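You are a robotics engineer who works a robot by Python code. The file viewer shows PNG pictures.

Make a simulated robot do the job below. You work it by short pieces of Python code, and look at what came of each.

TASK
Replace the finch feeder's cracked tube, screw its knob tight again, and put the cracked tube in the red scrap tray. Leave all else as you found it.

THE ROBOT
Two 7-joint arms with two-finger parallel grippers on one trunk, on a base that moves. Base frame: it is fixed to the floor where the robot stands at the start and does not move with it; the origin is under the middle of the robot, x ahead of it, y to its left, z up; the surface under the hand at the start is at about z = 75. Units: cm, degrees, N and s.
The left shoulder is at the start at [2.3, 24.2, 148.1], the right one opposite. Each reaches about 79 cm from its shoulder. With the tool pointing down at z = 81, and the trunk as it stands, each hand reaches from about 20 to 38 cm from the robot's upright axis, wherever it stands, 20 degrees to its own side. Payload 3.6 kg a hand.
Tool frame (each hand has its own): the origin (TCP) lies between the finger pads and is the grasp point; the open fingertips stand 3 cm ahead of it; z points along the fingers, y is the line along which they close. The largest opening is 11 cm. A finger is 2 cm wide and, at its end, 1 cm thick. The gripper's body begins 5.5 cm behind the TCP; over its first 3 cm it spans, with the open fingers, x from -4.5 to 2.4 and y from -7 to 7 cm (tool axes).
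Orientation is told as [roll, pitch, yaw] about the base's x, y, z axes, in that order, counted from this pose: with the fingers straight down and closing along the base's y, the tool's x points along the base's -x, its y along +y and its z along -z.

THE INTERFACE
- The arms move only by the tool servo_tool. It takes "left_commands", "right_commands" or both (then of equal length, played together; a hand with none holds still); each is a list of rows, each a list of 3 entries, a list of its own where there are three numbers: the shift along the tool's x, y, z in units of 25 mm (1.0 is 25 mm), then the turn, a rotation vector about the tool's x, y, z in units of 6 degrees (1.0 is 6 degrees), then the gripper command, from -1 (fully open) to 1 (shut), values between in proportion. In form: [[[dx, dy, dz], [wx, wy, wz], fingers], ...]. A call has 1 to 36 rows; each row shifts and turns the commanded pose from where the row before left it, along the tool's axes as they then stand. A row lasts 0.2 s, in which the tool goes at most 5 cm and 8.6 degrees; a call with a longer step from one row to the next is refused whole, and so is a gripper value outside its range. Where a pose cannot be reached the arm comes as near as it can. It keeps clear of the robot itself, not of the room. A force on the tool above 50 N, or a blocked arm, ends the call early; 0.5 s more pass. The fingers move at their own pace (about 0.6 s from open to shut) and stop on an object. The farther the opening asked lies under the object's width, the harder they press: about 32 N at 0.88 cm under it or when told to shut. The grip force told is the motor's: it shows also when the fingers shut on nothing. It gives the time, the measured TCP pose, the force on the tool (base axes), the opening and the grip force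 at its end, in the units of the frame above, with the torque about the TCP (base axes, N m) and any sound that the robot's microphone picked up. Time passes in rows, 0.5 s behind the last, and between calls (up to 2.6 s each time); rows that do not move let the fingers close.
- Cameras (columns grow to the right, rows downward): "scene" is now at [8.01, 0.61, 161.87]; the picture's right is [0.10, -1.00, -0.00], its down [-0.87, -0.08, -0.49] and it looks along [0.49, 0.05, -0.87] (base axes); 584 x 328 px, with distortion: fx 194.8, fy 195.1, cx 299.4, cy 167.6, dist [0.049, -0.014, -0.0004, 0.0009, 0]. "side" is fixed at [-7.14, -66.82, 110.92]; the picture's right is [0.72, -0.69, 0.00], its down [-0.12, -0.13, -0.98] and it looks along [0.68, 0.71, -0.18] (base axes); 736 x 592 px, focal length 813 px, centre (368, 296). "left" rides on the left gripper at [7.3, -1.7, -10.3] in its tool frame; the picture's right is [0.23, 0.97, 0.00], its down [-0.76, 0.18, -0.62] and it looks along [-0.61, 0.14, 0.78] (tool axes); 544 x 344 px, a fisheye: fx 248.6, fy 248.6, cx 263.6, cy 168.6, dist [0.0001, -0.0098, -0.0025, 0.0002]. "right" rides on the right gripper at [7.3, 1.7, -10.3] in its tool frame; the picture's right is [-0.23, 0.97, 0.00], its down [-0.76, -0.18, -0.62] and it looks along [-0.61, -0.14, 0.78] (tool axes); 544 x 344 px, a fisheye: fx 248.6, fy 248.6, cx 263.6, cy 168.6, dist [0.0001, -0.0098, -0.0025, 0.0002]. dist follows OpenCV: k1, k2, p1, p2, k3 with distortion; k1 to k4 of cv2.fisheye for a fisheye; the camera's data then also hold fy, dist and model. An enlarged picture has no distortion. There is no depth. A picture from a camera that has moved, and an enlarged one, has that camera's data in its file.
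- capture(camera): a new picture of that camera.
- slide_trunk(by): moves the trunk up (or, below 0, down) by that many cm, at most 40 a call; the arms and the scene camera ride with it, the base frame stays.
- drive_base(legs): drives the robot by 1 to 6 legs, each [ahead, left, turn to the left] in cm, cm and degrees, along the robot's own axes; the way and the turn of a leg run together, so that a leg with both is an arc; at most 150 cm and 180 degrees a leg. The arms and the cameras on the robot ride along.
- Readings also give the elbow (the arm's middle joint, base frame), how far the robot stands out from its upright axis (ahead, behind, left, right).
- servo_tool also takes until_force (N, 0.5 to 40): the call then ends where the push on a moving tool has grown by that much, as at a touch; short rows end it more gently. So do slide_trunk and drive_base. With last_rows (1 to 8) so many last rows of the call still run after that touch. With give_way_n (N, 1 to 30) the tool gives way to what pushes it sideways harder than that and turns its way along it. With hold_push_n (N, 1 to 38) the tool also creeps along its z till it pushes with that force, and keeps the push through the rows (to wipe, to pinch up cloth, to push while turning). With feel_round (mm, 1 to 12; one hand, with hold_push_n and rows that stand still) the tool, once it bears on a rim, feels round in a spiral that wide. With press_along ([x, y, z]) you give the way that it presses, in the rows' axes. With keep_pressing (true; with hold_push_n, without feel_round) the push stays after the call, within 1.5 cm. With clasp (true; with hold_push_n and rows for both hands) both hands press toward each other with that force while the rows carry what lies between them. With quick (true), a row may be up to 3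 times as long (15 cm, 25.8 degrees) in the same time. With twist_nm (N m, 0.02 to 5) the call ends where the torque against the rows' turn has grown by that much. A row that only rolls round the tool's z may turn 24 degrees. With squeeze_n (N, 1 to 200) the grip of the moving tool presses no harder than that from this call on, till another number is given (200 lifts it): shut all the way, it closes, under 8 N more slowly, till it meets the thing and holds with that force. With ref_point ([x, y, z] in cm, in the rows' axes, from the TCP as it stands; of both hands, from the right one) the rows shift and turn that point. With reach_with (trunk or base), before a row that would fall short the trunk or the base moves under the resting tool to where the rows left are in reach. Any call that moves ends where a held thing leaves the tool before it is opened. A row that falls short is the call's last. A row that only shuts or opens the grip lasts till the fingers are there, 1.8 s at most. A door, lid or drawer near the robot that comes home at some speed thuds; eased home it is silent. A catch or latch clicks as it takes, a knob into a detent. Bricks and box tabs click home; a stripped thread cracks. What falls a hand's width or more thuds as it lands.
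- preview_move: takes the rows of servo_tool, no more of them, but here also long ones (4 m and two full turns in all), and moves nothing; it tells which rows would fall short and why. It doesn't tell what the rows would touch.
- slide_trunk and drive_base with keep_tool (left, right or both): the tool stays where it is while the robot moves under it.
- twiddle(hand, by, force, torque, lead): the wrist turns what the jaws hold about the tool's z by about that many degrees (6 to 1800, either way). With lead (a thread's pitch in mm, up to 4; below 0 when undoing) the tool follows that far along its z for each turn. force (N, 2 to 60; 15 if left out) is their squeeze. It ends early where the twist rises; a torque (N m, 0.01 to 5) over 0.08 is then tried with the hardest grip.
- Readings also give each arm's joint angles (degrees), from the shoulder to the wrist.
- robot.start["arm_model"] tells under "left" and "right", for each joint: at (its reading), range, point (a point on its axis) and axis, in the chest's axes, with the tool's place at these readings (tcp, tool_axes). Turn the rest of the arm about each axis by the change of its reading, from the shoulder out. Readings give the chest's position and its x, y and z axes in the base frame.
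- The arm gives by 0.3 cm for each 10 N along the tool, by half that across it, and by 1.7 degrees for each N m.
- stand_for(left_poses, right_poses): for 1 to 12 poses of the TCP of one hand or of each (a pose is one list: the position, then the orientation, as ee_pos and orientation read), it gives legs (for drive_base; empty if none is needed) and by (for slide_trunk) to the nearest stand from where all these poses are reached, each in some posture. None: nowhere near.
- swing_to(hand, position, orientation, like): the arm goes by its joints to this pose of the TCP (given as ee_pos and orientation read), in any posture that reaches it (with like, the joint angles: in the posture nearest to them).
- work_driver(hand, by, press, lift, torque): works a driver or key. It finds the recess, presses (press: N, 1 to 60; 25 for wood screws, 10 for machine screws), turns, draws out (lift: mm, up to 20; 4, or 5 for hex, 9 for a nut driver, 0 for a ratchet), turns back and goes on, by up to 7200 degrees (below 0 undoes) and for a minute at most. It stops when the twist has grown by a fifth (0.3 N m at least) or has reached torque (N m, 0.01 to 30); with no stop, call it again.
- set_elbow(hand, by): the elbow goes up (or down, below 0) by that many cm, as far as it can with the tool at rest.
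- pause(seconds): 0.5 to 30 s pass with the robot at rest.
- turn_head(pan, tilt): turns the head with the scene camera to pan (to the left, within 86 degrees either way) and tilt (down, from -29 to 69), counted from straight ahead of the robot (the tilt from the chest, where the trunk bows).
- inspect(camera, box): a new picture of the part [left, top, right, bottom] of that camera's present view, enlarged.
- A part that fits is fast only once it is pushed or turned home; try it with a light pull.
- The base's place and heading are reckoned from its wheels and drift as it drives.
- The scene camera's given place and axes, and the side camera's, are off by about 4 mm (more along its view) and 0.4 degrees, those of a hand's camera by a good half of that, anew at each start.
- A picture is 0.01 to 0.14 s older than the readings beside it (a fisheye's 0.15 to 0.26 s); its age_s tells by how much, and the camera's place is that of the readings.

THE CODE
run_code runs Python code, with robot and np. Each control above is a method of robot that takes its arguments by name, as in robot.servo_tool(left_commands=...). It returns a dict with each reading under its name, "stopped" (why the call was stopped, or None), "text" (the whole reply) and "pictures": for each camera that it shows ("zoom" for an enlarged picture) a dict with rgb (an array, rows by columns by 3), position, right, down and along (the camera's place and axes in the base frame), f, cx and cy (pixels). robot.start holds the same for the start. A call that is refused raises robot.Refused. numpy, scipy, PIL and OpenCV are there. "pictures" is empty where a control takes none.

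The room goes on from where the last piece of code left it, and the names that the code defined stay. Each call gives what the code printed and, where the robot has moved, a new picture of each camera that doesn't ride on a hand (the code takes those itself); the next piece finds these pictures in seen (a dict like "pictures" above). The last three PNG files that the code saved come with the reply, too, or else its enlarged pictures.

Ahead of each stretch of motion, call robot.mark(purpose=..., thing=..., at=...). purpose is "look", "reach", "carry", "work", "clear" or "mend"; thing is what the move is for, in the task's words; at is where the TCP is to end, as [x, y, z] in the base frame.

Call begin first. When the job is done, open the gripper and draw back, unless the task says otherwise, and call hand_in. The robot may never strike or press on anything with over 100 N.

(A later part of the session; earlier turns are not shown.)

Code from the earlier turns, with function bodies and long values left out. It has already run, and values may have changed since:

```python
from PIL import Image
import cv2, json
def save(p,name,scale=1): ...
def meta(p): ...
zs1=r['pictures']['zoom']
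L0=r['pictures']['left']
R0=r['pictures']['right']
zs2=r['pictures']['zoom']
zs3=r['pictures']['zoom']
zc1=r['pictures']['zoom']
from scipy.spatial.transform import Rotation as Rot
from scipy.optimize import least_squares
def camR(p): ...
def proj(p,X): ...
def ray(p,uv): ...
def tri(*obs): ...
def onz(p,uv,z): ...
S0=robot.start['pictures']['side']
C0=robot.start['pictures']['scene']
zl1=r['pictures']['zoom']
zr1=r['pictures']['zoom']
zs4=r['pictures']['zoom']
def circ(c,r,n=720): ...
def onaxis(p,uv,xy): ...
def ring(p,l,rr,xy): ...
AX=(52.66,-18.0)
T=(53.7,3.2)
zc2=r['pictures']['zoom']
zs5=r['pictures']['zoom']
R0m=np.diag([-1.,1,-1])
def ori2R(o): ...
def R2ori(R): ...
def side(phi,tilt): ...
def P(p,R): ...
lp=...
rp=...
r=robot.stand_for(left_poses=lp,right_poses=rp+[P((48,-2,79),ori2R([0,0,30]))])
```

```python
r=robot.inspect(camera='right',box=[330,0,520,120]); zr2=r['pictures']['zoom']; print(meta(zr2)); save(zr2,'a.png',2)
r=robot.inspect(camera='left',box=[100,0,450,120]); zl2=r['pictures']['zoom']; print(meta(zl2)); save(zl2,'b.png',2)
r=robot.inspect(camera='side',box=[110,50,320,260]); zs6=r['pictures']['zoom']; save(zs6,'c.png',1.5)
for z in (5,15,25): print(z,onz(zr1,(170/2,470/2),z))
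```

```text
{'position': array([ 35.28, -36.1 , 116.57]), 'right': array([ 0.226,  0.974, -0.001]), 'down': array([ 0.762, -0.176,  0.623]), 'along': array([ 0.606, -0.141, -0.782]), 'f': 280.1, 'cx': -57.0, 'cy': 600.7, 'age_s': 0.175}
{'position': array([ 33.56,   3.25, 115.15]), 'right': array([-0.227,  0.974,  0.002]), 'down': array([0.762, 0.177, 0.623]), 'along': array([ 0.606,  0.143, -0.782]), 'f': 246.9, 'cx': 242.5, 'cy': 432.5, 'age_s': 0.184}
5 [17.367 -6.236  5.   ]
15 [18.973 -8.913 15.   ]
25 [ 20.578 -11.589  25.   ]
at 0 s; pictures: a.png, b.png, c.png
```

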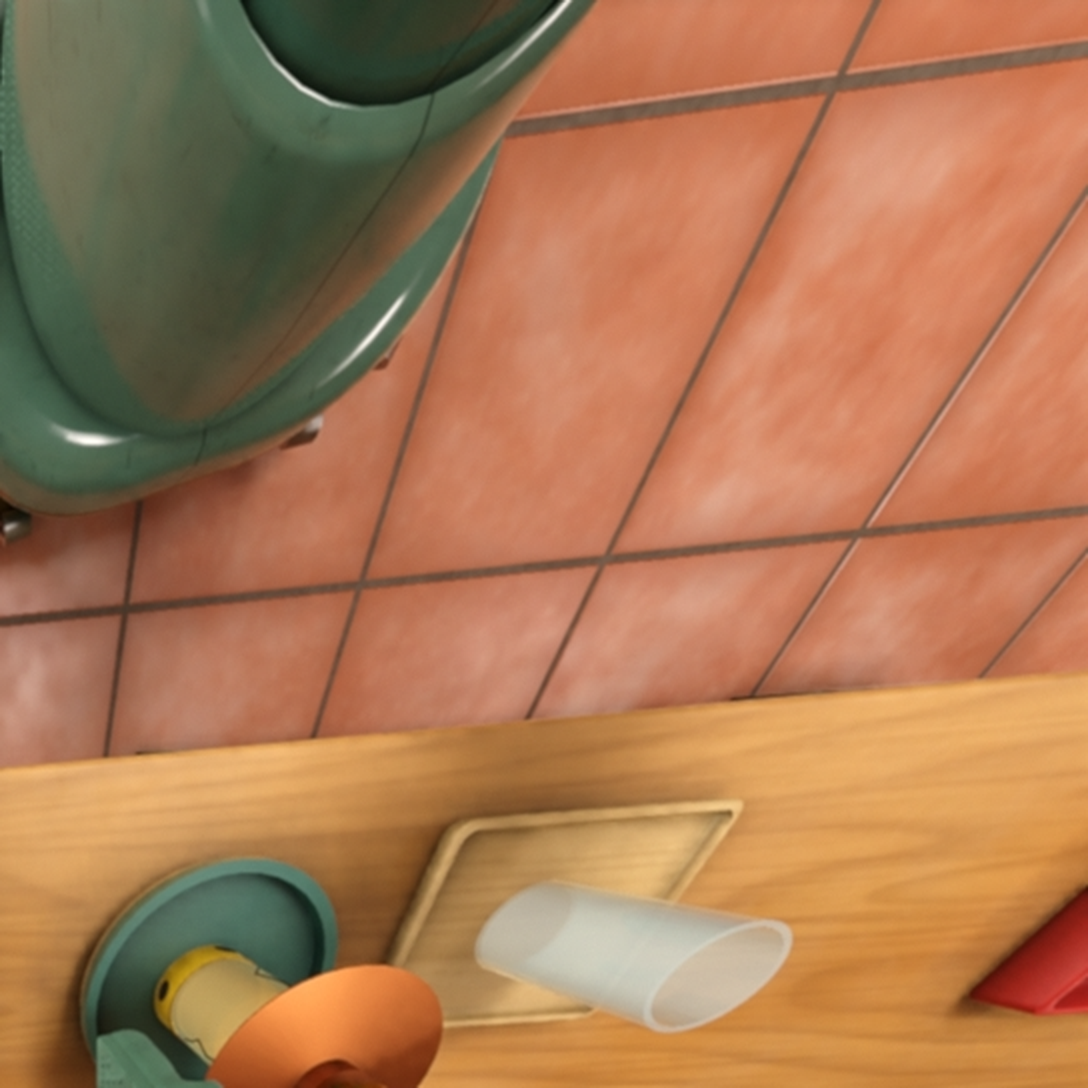

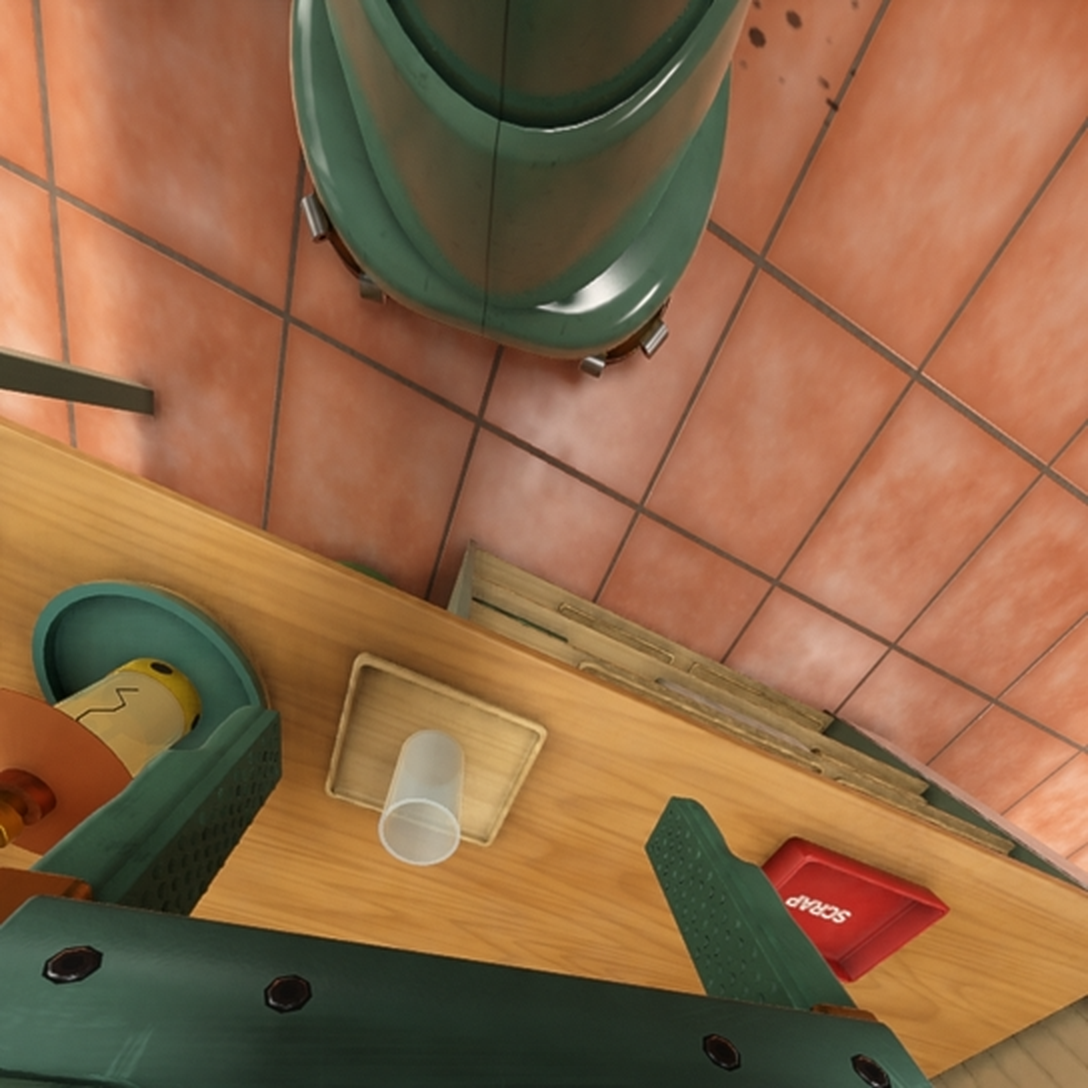

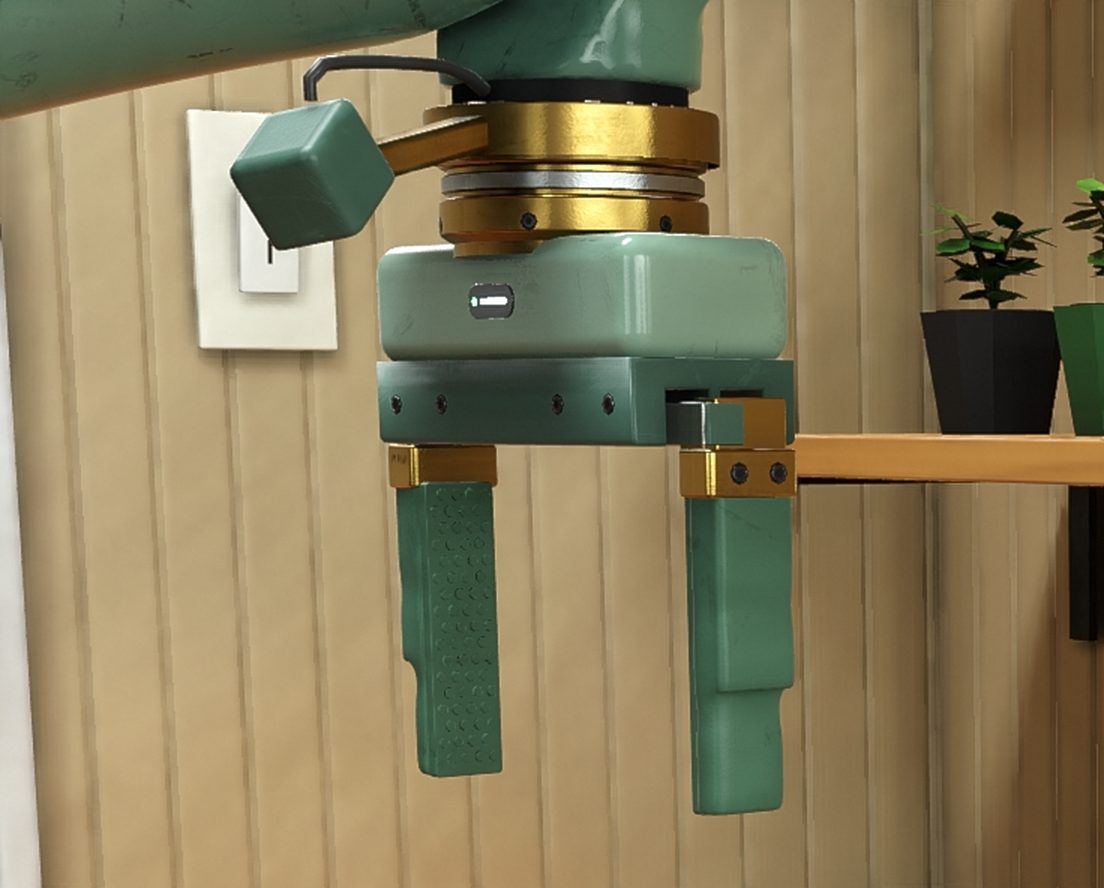

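```python
AM=robot.start['arm_model']
def fk(h,q):
    m=AM[h]; R=np.eye(3); t=np.zeros(3); pts=[]
    for i in range(7):
        a=np.array(m['axis'][i]);a/=np.linalg.norm(a); p=np.array(m['point'][i])
        pts.append(R@p+t)
        Ri=Rot.from_rotvec(a*np.radians(q[i]-m['at'][i])).as_matrix()
        t=R@(p-Ri@p)+t; R=R@Ri
    return R@np.array(m['tcp'])+t, R@np.array(m['tool_axes']).T, pts
def ik(h,p,R,q0,chest):
    p=np.array(p)-chest; lo,hi=np.array(AM[h]['range']).T
    def f(q):
        a,B,_=fk(h,q); return np.r_[a-p,Rot.from_matrix(B@R.T).as_rotvec()*30,(q-q0)*0.003]
    s=least_squares(f,np.clip(q0,lo+3.1,hi-3.1),bounds=(lo+3,hi-3)); return s.x,np.linalg.norm(s.fun[:6])
def chain(h,poses,chest,q=None):
    q=np.array(AM[h]['at'] if q is None else q,float); p0,Ra,_=fk(h,q); p0=p0+chest
    for n,p,R in poses:
        w=Rot.from_matrix(R@Ra.T).as_rotvec(); em=0
        for s in np.linspace(0,1,7)[1:]:
            q,e=ik(h,p0+(np.array(p)-p0)*s,Rot.from_rotvec(w*s).as_matrix()@Ra,q,chest); em=max(em,e)
        print(' ',n,np.round(q),round(em,2),'elbow',np.round(fk(h,q)[2][3]+chest)); p0=np.array(p);Ra=R
D=lambda y:ori2R([0,0,y])
for dx,dz in [(10,-22),(12,-18)]:
    ch=np.array([0.28+dx,0,148.15+dz]); print(dx,dz)
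    chain('left',[('st',(40.85+dx,4.8,104.8),D(0)),('pre',(44,-12,85),side(-35,30)),('collar',(51.6,-17.3,79.2),side(-35,30)),('tube',(52,-17.6,85),side(-35,25)),('up',(52,-17.6,101),side(-35,25)),('scrap',(61,46,82),side(15,25)),('new',(53,3.2,82),side(-15,25))],ch)
    chain('right',[('st',(42.6+dx,-37.8,106.3),D(0)),('knob',(52.6,-18,96),D(40)),('k2',(52.6,-18,96),D(100)),('k3',(52.6,-18,101),D(80)),('put',(52,-31,79),D(85)),('hold',(52,-35,101),D(85))],ch)
```

```text
10 -22
  st [  29.  -20.  -17.   94.   61. -161.   90.] 9.26 elbow [ 29.  13. 102.]
  pre [ 21.   8. -80.  94. -12. -60.  79.] 3.79 elbow [24. 26. 97.]
  collar [ 29.  -9. -81.  56. -23. -39.  87.] 0.0 elbow [ 28.  17. 100.]
  tube [ 30.  -5. -79.  69. -20. -46.  84.] 0.0 elbow [ 28.  19. 100.]
  up [ 36.  -4. -71.  96.   9. -73.  69.] 0.0 elbow [ 31.  20. 102.]
  scrap [ 15.  48. -42.  74. -28. -32. 110.] 0.0 elbow [ 20.  46. 105.]
  new [ 14.  18. -63.  90. -28. -53.  90.] 0.0 elbow [21. 31. 97.]
  st [  66.   64.  -61.  101.  124. -123.   76.] 0.0 elbow [ 27. -51. 121.]
  knob [  57.   37.  -66.  102.  106. -120.   59.] 0.0 elbow [ 35. -41. 113.]
  k2 [  52.   35.  -60.  102.  106. -126.    0.] 0.0 elbow [ 34. -40. 111.]
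  k3 [  62.   38.  -65.  105.  116. -128.   25.] 0.0 elbow [ 36. -41. 115.]
  put [ 34.  43. -56.  82.  80. -91. -27.] 0.0 elbow [ 27. -43. 107.]
  hold [  55.   60.  -55.  104.  115. -119.   -7.] 0.0 elbow [ 27. -50. 117.]
12 -18
  st [  25.  -20.  -17.   95.   59. -161.   89.] 6.53 elbow [ 29.  13. 105.]
  pre [ 17.   7. -81.  87. -22. -55.  83.] 1.11 elbow [ 24.  25. 100.]
  collar [ 26. -12. -82.  45. -38. -35.  99.] 0.0 elbow [ 28.  15. 104.]
  tube [ 26.  -7. -80.  62. -31. -42.  92.] 0.0 elbow [ 28.  18. 103.]
  up [ 32.  -3. -73.  95.   2. -69.  71.] 0.0 elbow [ 31.  20. 104.]
  scrap [ 13.  45. -45.  68. -43. -31. 125.] 0.0 elbow [ 22.  45. 108.]
  new [ 12.  16. -65.  83. -38. -50.  99.] 0.0 elbow [ 22.  30. 100.]
  st [  60.   64.  -60.  100.  117. -117.   72.] 0.0 elbow [ 29. -51. 123.]
  knob [  51.   38.  -68.  104.   98. -114.   56.] 0.0 elbow [ 35. -41. 115.]
  k2 [  49.   37.  -64.  104.   98. -117.   -3.] 0.0 elbow [ 35. -41. 114.]
  k3 [  57.   40.  -67.  108.  108. -121.   23.] 0.0 elbow [ 37. -42. 117.]
  put [ 33.  43. -62.  79.  76. -81. -29.] 0.0 elbow [ 29. -43. 110.]
  hold [  50.   63.  -59.  107.  108. -109.  -11.] 0.0 elbow [ 28. -51. 121.]
at 0 s; pictures: none, as the robot has not moved
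```

```python
from scipy.interpolate import PchipInterpolator
from scipy.spatial.transform import Slerp
ST=dict(robot.start)
def upd(r,show=True):
    for k,v in r.items():
        if k!='pictures': ST[k]=v
    if show: print(r['text'])
    return r
def brief(r):
    upd(r,False)
    keep=[l for l in r['text'].split('\n') if not any(l.startswith(s) for s in ('left_elbow','right_elbow','trunk travel','robot x','stands out','chest axes','head pan'))]
    print('\n'.join(keep)); return r
def pose(h): return np.array(ST[h+'_ee_pos'],float),ori2R(ST[h+'_orientation'])
def G(w): return float(np.clip(1-2*w/11,-1,1))
def path(h,wps,g,n=None,v=3.0,wmax=7.0):
    """smooth rows through waypoints [(p,R)], eased at both ends; g: value or function of progress"""
    p0,Ra=pose(h); Ps=[p0]+[np.array(p,float) for p,_ in wps]; Rs=[Ra]
    for _,R in wps: Rs.append(Rs[-1] if R is None else R)
    d=[max(np.linalg.norm(Ps[i+1]-Ps[i])/v,np.degrees(Rot.from_matrix(Rs[i+1]@Rs[i].T).magnitude())/wmax,1e-3) for i in range(len(wps))]
    s=np.r_[0,np.cumsum(d)]; f=PchipInterpolator(s,np.array(Ps)); sl=Slerp(s,Rot.from_matrix(Rs))
    if n is None: n=max(2,int(np.ceil(s[-1]+1.2)))
    w=np.ones(n)
    if n>=4: w[0]=w[-1]=0.45
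    u=np.clip(np.cumsum(w)/w.sum()*s[-1],0,s[-1]); rows=[];pp,RR=p0,Ra
    for x in u:
        p=f(x);R=sl(x).as_matrix()
        rows.append([(RR.T@(p-pp)/2.5).tolist(),(np.degrees(Rot.from_matrix(RR.T@R).as_rotvec())/6).tolist(),float(g(x/s[-1]) if callable(g) else g)]);pp,RR=p,R
    return rows
def still(g,n=1): return [[[0,0,0],[0,0,0],float(g)] for _ in range(n)]
def zoom(cam,X,half,name=None,scale=1,base=None):
    b=base if base is not None else robot.capture(camera=cam)['pictures'][cam]
    u,v=proj(b,X)[0]; H,W=b['rgb'].shape[:2]; hv=half*(H/W if cam in('side','scene') else 1)
    box=[int(max(0,u-half)),int(max(0,v-hv)),int(min(W,u+half)),int(min(H,v+hv))]
    z=robot.inspect(camera=cam,box=box)['pictures']['zoom']
    if name: save(z,name,scale)
    return z
robot.mark(purpose='reach',thing='finch feeder',at=[50.85,-0.2,104.8])
r=upd(robot.drive_base(legs=[[10,-5,0]]))
```

```text
time_s: 2.4
left_ee_pos: [50.64, -0.13, 104.95]
left_orientation: [0.1, -0.1, 0.1]
left_contact_force: [-0.5, -0.6, 0.6]
left_moment: [-0.02, 0.0, -0.01]
left_gripper_width: 11.0
left_gripper_force: 0.1
left_joint angles: [22.3, -5.9, -30.0, 80.9, 52.4, -128.9, 77.7]
left_elbow: [25.87, 14.52, 120.32]
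right_ee_pos: [52.71, -42.76, 106.46]
right_orientation: [0.1, 0.0, 0.1]
right_contact_force: [-0.3, -0.2, 0.8]
right_moment: [-0.01, 0.01, 0.03]
right_gripper_width: 11.0
right_gripper_force: 0.1
right_joint angles: [41.2, 53.8, -60.0, 84.8, 90.7, -90.7, 53.5]
right_elbow: [26.98, -53.01, 133.72]
trunk travel left (down, up): [-59.5, 16.8]
robot x, y, heading: [10.12, -4.73, 0.0]
stands out: [48.5, 31.4, 30.1, 55.1]
chest position: [10.24, -4.92, 148.13]
chest axes: [[1.0, 0.0017, -0.0072], [-0.0017, 1.0, -0.0002], [0.0071, 0.0002, 1.0]]
head pan, tilt: [5.5, 60.8]
at 2 s; pictures: scene, side
```

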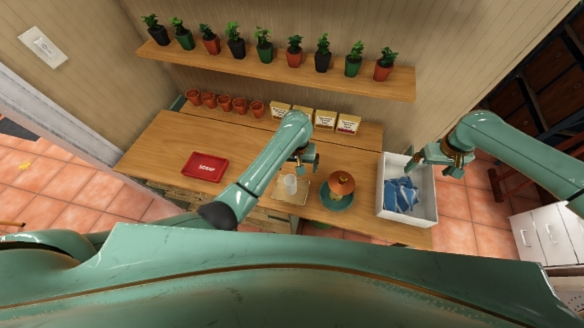

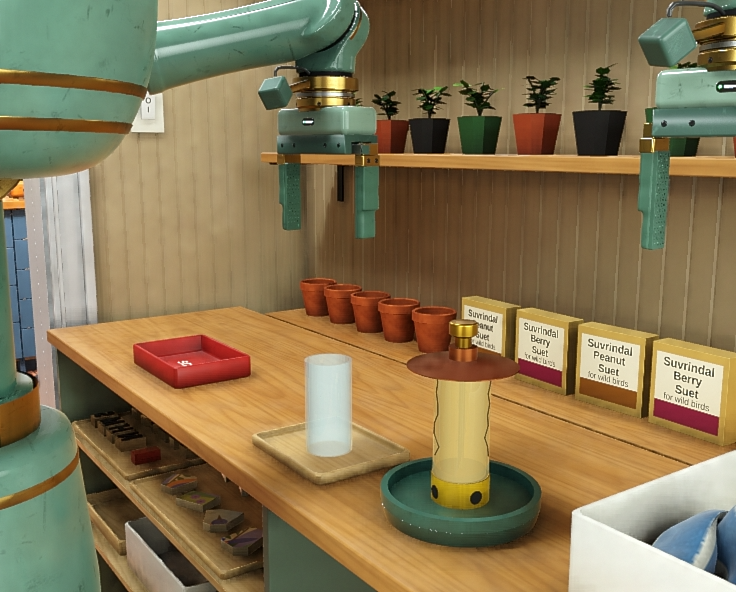

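```python
RL=side(-45,30)
rows=path('left',[((46.0,-11.4,105.5),RL)],lambda s:G(11-2.6*s))
print(len(rows)); print(robot.preview_move(left_commands=rows)['text'])
zc3=zoom('scene',(52.6,-10,85),50,'a.png',2)
L1=robot.capture(camera='left')['pictures']['left']; save(L1,'b.png',2)
```

```text
12
every row is in reach
at 2 s; pictures: scene, side, a.png, b.png
```

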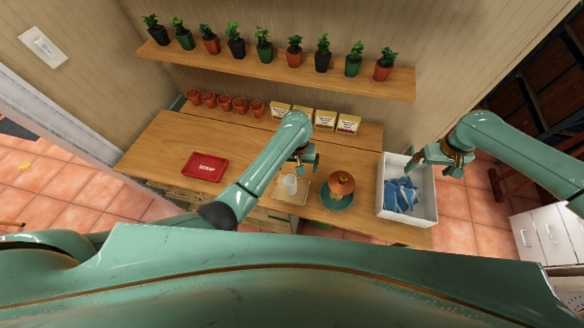

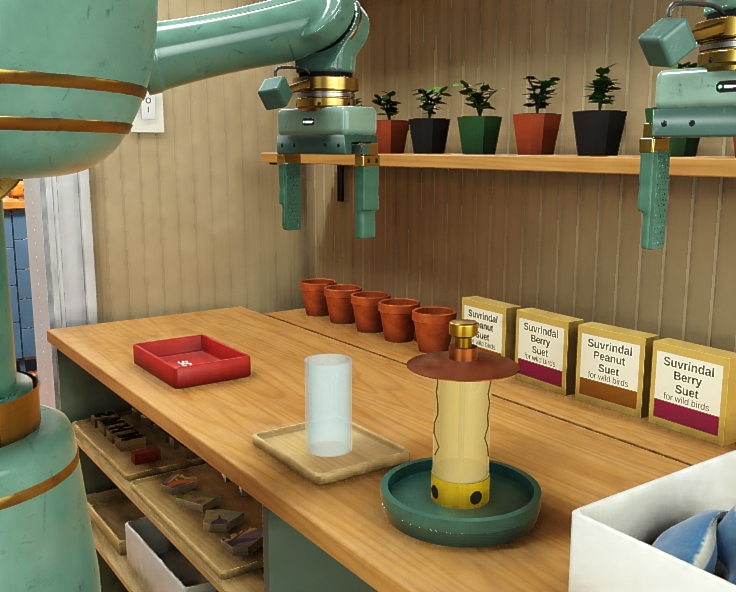

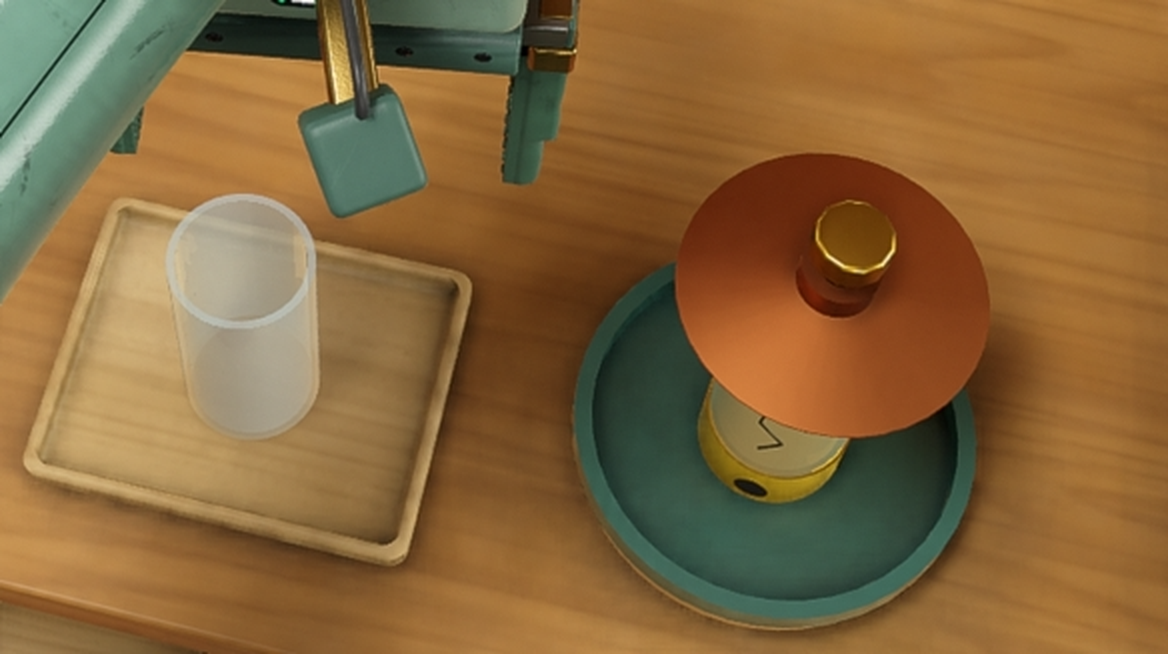

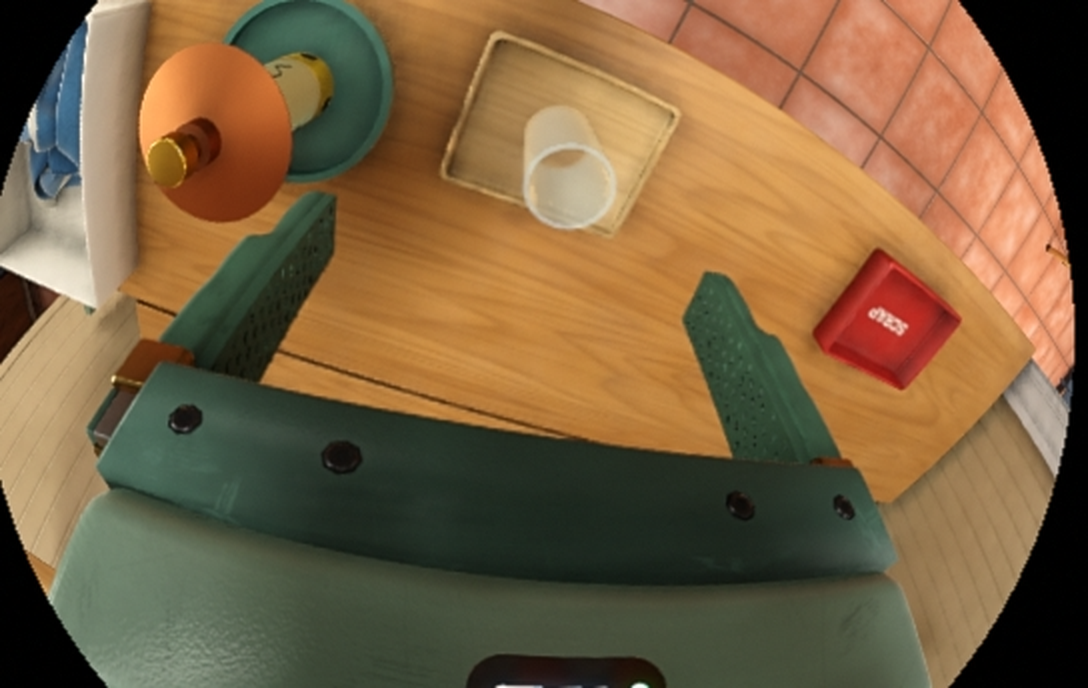

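```python
R1=robot.capture(camera='right')['pictures']['right']
zsL=zoom('side',(50.6,-0.1,105),62); poseL1=pose('left'); poseR1=pose('right')
p,R=pose('left')
print(proj(L1,[p+R@np.array(c) for c in [(1,-5.5,3),(-1,-5.5,3),(1,5.5,3),(-1,5.5,3)]])*2)
print('knob',tri((zc3,(855/2,236/2)),(L1,(165/2,163/2))), onz(zc3,(855/2,236/2),94.55), onz(L1,(165/2,163/2),94.55))
print('before', onz(zc1,(821/2,202/2),94.55), onz(L0,(131/2,307/2),94.55))
print('tube',onz(zc3,(241/2,261/2),86.6), onz(L1,(570/2,186/2),86.6),onz(L0,(461/2,302/2),86.6))
robot.mark(purpose='reach',thing="finch feeder's base",at=[46.0,-11.4,85.5])
r=brief(robot.servo_tool(left_commands=rows))
if not r['stopped']:
    L2=robot.capture(camera='left')['pictures']['left']
    r=upd(robot.slide_trunk(by=-20,keep_tool='right'))
L3=robot.capture(camera='left')['pictures']['left']; save(L3,'a.png',2)
```

```text
[[355.611 195.807]
 [352.321 253.443]
 [703.207 269.007]
 [679.713 317.72 ]]
knob (array([ 52.061, -17.686,  95.754]), [0.01, 0.01]) [ 52.675 -17.927  94.55 ] [ 52.605 -18.667  94.55 ]
before [ 52.704 -17.796  94.55 ] [ 52.87  -18.428  94.55 ]
tube [53.509  3.143 86.6  ] [53.5    3.144 86.6  ] [53.658  3.234 86.6  ]
time_s: 5.3
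left_ee_pos: [46.02, -11.33, 105.51]
left_orientation: [-0.1, -59.8, -45.0]
left_contact_force: [-0.7, -0.2, 0.7]
left_moment: [-0.02, 0.02, -0.02]
left_gripper_width: 8.49
left_gripper_force: 0.0
left_joint angles: [12.5, 15.7, -62.2, 97.4, 1.5, -38.4, 40.8]
right_ee_pos: [52.74, -42.79, 106.41]
right_orientation: [0.1, 0.0, 0.1]
right_contact_force: [0.2, 0.0, 0.5]
right_moment: [-0.02, -0.02, -0.01]
right_gripper_width: 11.0
right_gripper_force: 0.1
right_joint angles: [41.2, 53.8, -60.0, 84.8, 90.7, -90.7, 53.5]
left joints allow a turn about the tool's z of: [320.0, -90.0]
chest position: [10.26, -4.96, 147.97]
time_s: 8.8
left_ee_pos: [46.12, -11.45, 85.51]
left_orientation: [-0.2, -59.8, -45.0]
left_contact_force: [-0.7, -0.2, 0.8]
left_moment: [0.0, 0.03, 0.0]
left_gripper_width: 8.49
left_gripper_force: 0.1
left_joint angles: [3.2, 9.9, -49.7, 100.6, 7.1, -38.1, 19.4]
left_elbow: [15.92, 22.16, 96.96]
right_ee_pos: [52.7, -42.86, 106.49]
right_orientation: [0.1, 0.0, 0.1]
right_contact_force: [-0.7, -0.3, -0.1]
right_moment: [0.01, 0.02, 0.01]
right_gripper_width: 11.0
right_gripper_force: 0.1
right_joint angles: [64.3, 67.8, -57.5, 107.2, 121.8, -120.2, 76.6]
right_elbow: [27.67, -57.04, 122.23]
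trunk travel left (down, up): [-39.5, 36.8]
robot x, y, heading: [10.1, -4.72, 0.0]
stands out: [47.9, 31.4, 33.8, 59.4]
chest position: [12.73, -5.0, 128.17]
chest axes: [[0.9971, 0.0017, -0.076], [-0.0017, 1.0, 0.0002], [0.076, -0.0001, 0.9971]]
head pan, tilt: [5.5, 60.8]
at 9 s; pictures: scene, side, a.png
```

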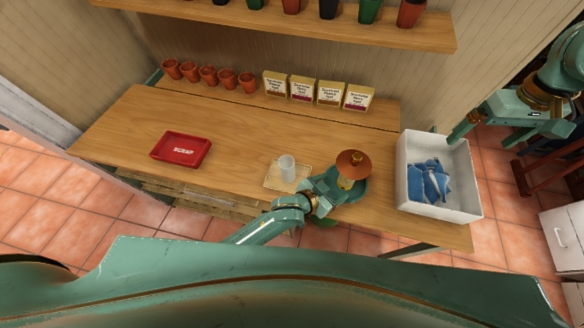

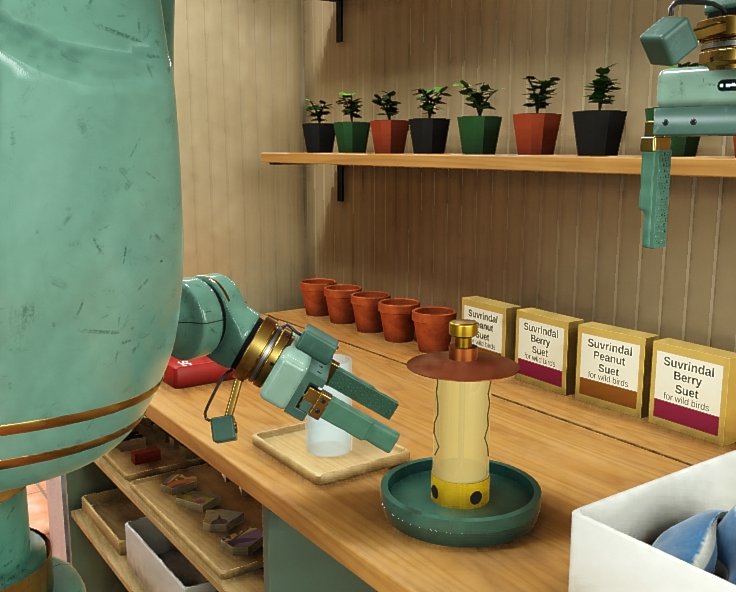

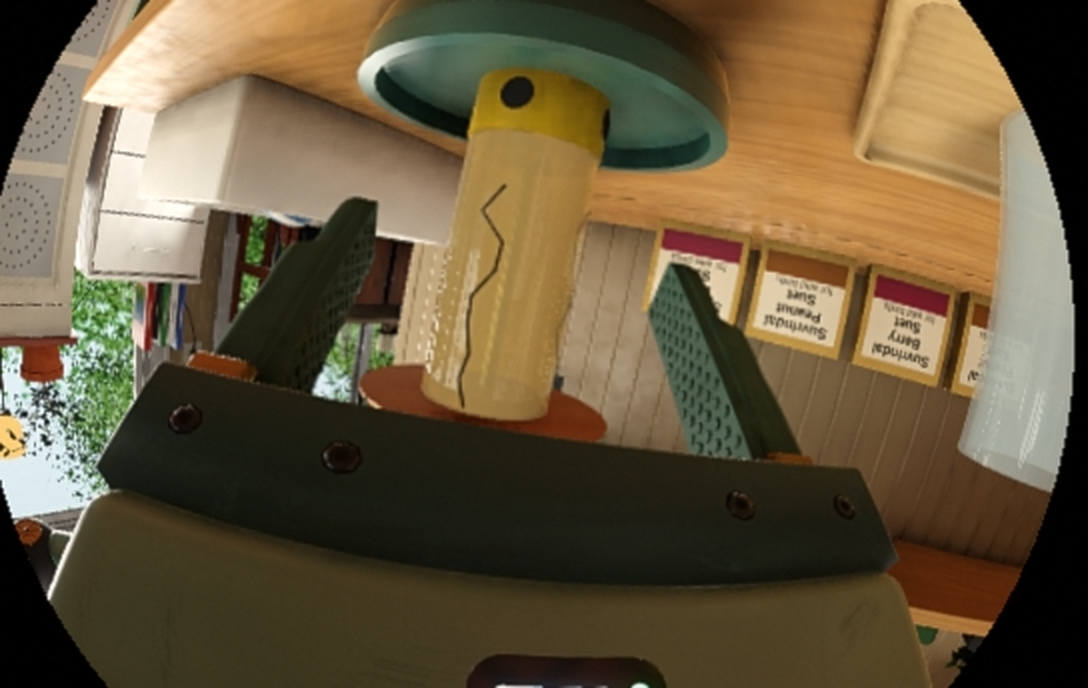

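```python
from PIL import ImageDraw
def overlay(p,curves,name,scale=2,pts=()):
    im=Image.fromarray(p['rgb'].astype('uint8')); im=im.resize((int(im.width*scale),int(im.height*scale)),Image.LANCZOS); d=ImageDraw.Draw(im)
    for c in curves:
        uv=(proj(p,c))*scale
        for u,v in uv: d.point((u,v),fill=(255,0,255))
    for X in pts:
        u,v=proj(p,X)[0]*scale; d.ellipse((u-2,v-2,u+2,v+2),outline=(255,0,0))
    im.save(name)
def tips(h,w=None,ps=None):
    p,R=ps or pose(h); w=ST[h+'_gripper_width'] if w is None else w
    return [p+R@np.array((x,s*w/2,3)) for s in(-1,1) for x in (1,-1)]
def feeder(ax,dz=0,n=90):
    return [circ((ax[0],ax[1],z+dz),r,n) for z,r in [(94.52,1.26),(93.36,1.4),(92.15,1.4),(90.95,1.4),(90.2,5.5),(79.19,2.9),(76.57,2.9),(77.85,8)]]
zs7=zoom('side',(48,-13,84),130); overlay(zs7,feeder(AX),'a.png',2,tips('left'))
zc4=zoom('scene',(50,-15,84),62); overlay(zc4,feeder(AX),'b.png',2.5,tips('left'))
zl3=robot.inspect(camera='left',box=[165,10,375,220])['pictures']['zoom']; overlay(zl3,feeder(AX),'c.png',2,tips('left')); poseL3=pose('left')
```

```text
at 9 s; pictures: a.png, b.png, c.png
```

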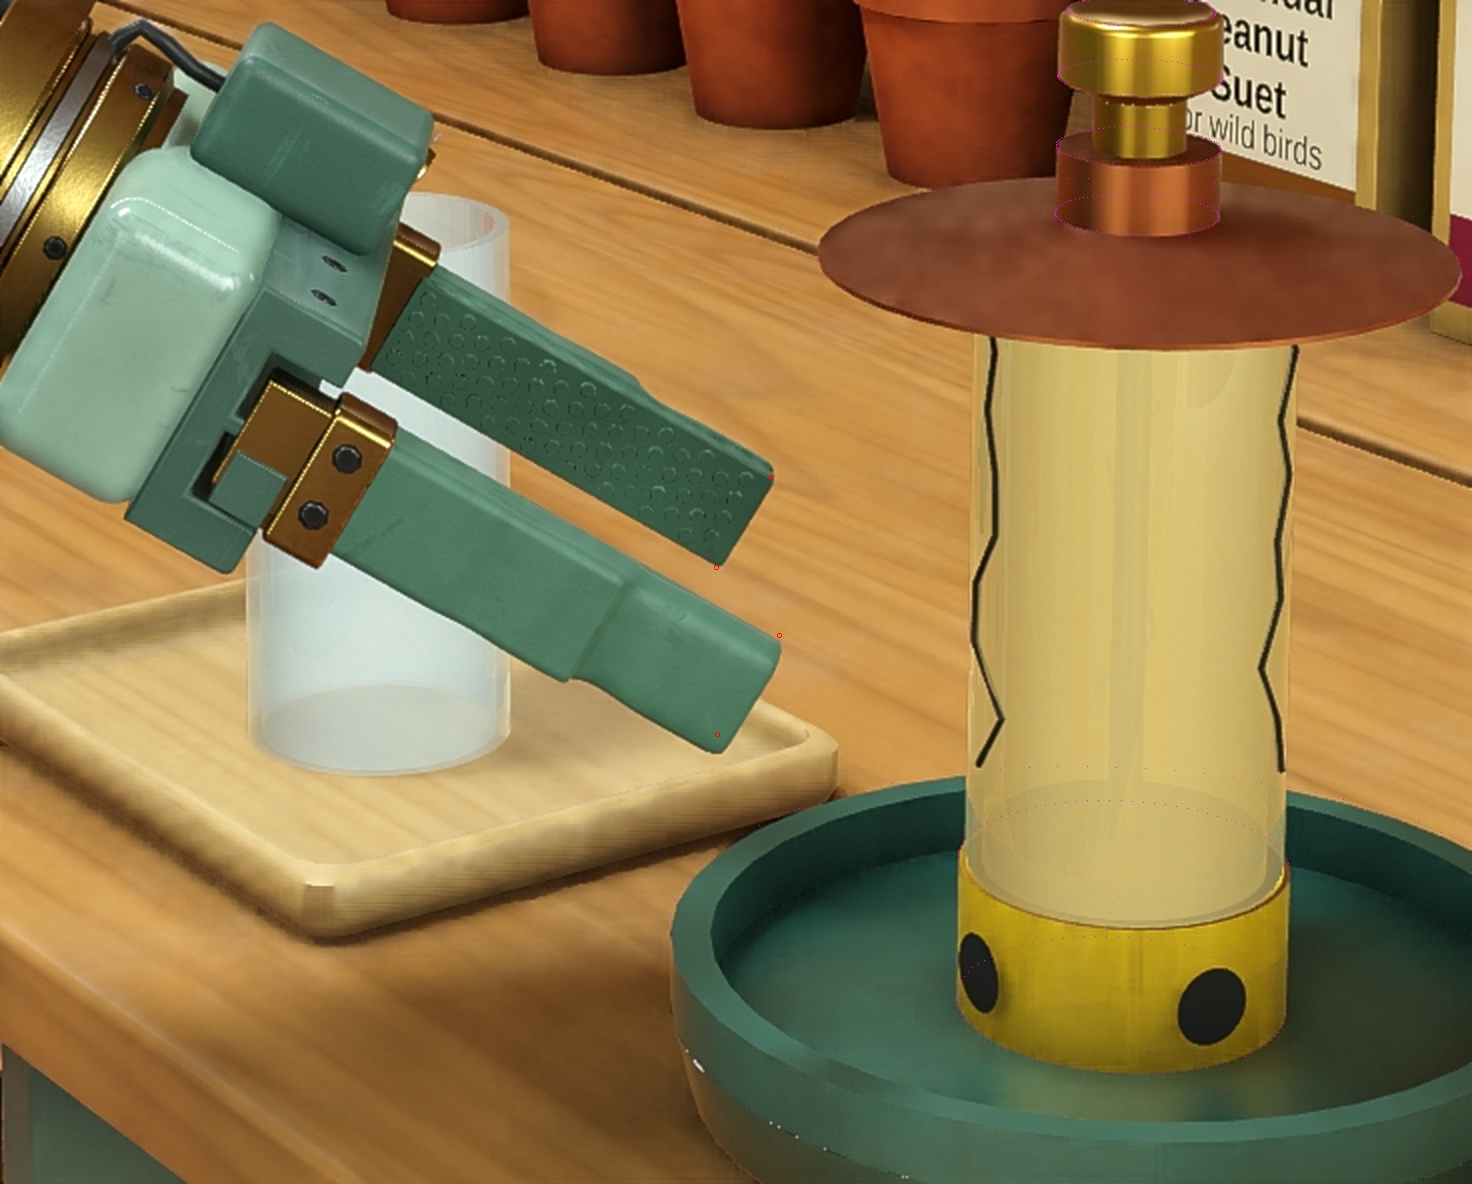

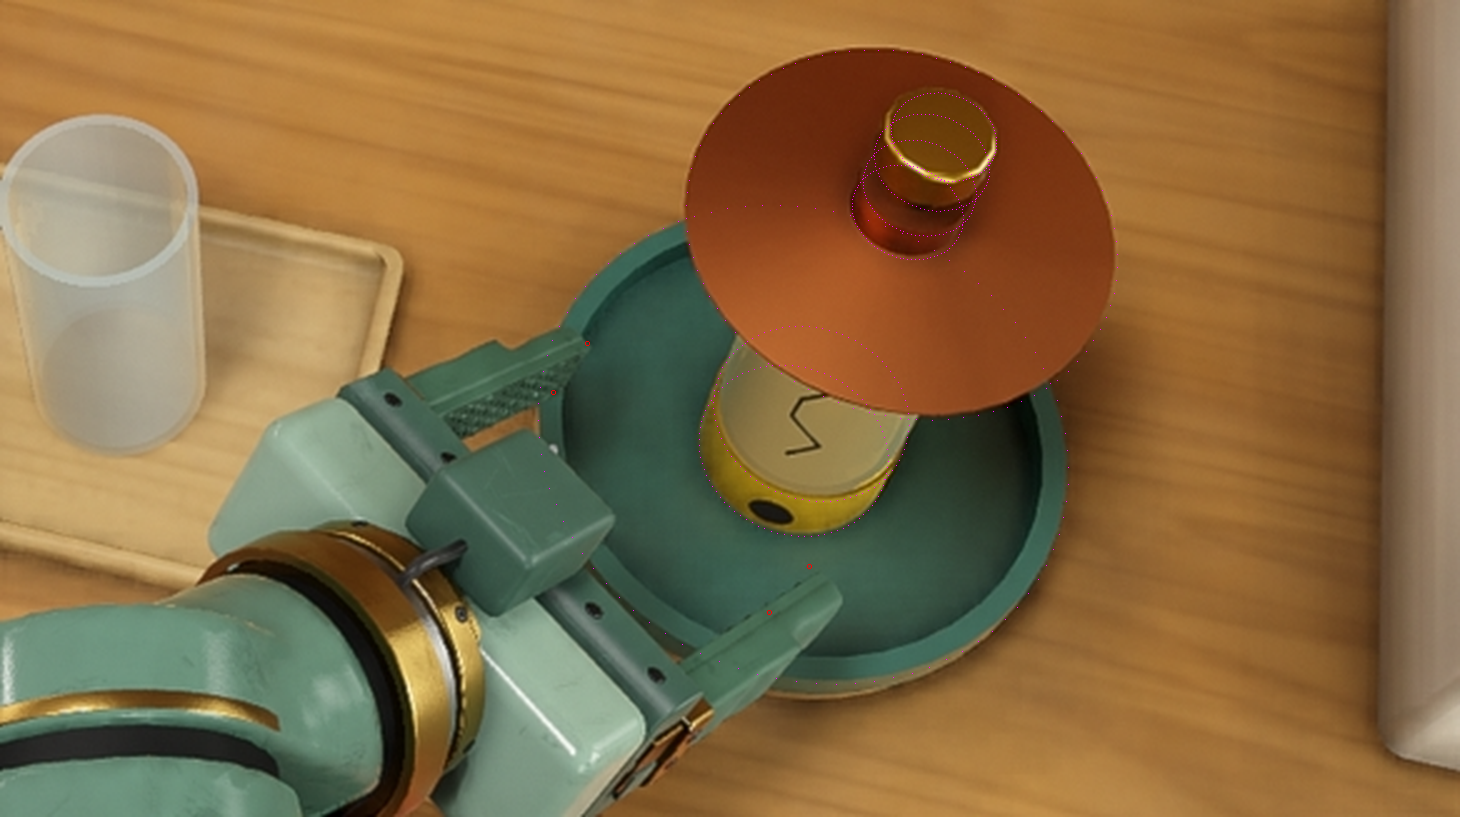

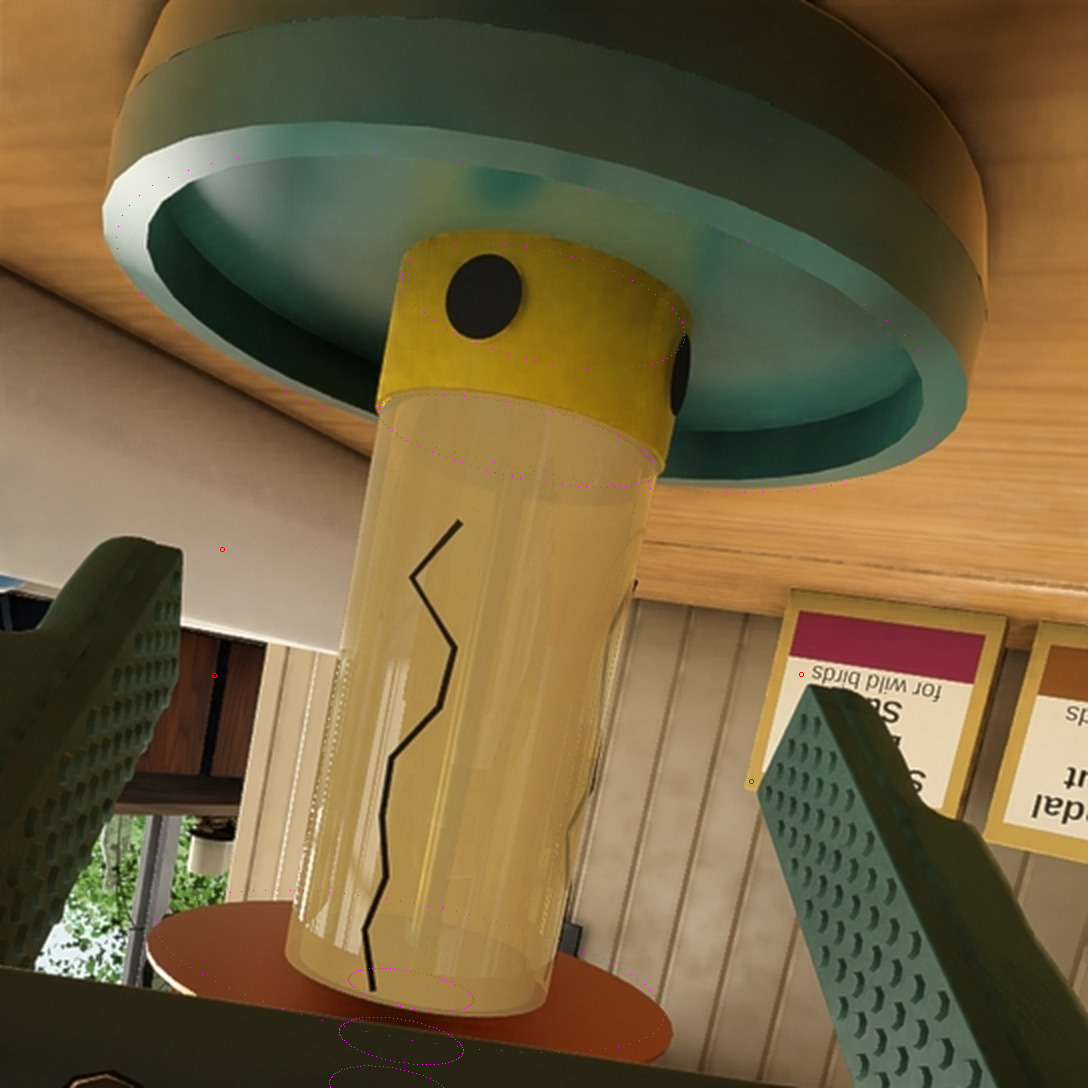

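```python
AXL=np.array([52.78,-17.88]); uL=np.array([np.cos(np.radians(-45)),np.sin(np.radians(-45))])
pcol=np.r_[AXL-1.4*uL,79.4]
rr=path('right',[((52.7,-23,101.5),D(35)),((52.7,-17.95,98.6),D(40))],lambda s:G(11-6.4*s))
lr=path('left',[(pcol,RL)],G(8.4),n=len(rr))
print(len(rr),robot.preview_move(left_commands=lr,right_commands=rr)['text'])
robot.mark(purpose='reach',thing="finch feeder's knob",at=[52.7,-17.95,98.6])
r=brief(robot.servo_tool(left_commands=lr,right_commands=rr))
zs8=zoom('side',(52,-17,87),140); overlay(zs8,feeder(AX),'a.png',2,tips('left')+tips('right'))
zc5=zoom('scene',(52,-18,91),50); overlay(zc5,feeder(AX),'b.png',2.5,tips('left')+tips('right'))
zr3=robot.inspect(camera='right',box=[195,20,335,160])['pictures']['zoom']; overlay(zr3,feeder(AX),'c.png',2,tips('right')); poseR3=pose('right')
```

```text
10 every row is in reach
time_s: 11.2
left_ee_pos: [51.88, -16.91, 79.39]
left_orientation: [-0.2, -59.9, -44.5]
left_contact_force: [0.9, 0.3, 0.8]
left_moment: [0.01, 0.0, 0.0]
left_gripper_width: 8.49
left_gripper_force: 0.2
left_joint angles: [13.8, -3.3, -49.5, 69.6, 0.9, -21.6, 16.5]
right_ee_pos: [52.72, -17.88, 98.21]
right_orientation: [-0.2, 0.0, 40.3]
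right_contact_force: [0.1, -1.0, -0.2]
right_moment: [0.01, 0.04, 0.02]
right_gripper_width: 4.59
right_gripper_force: 0.1
right_joint angles: [61.0, 31.2, -67.6, 105.7, 107.3, -125.1, 70.1]
left joints allow a turn about the tool's z of: [320.0, -10.0]
right joints allow a turn about the tool's z of: [110.0, -250.0]
chest position: [12.76, -4.98, 128.0]
at 11 s; pictures: scene, side, a.png, b.png, c.png
```

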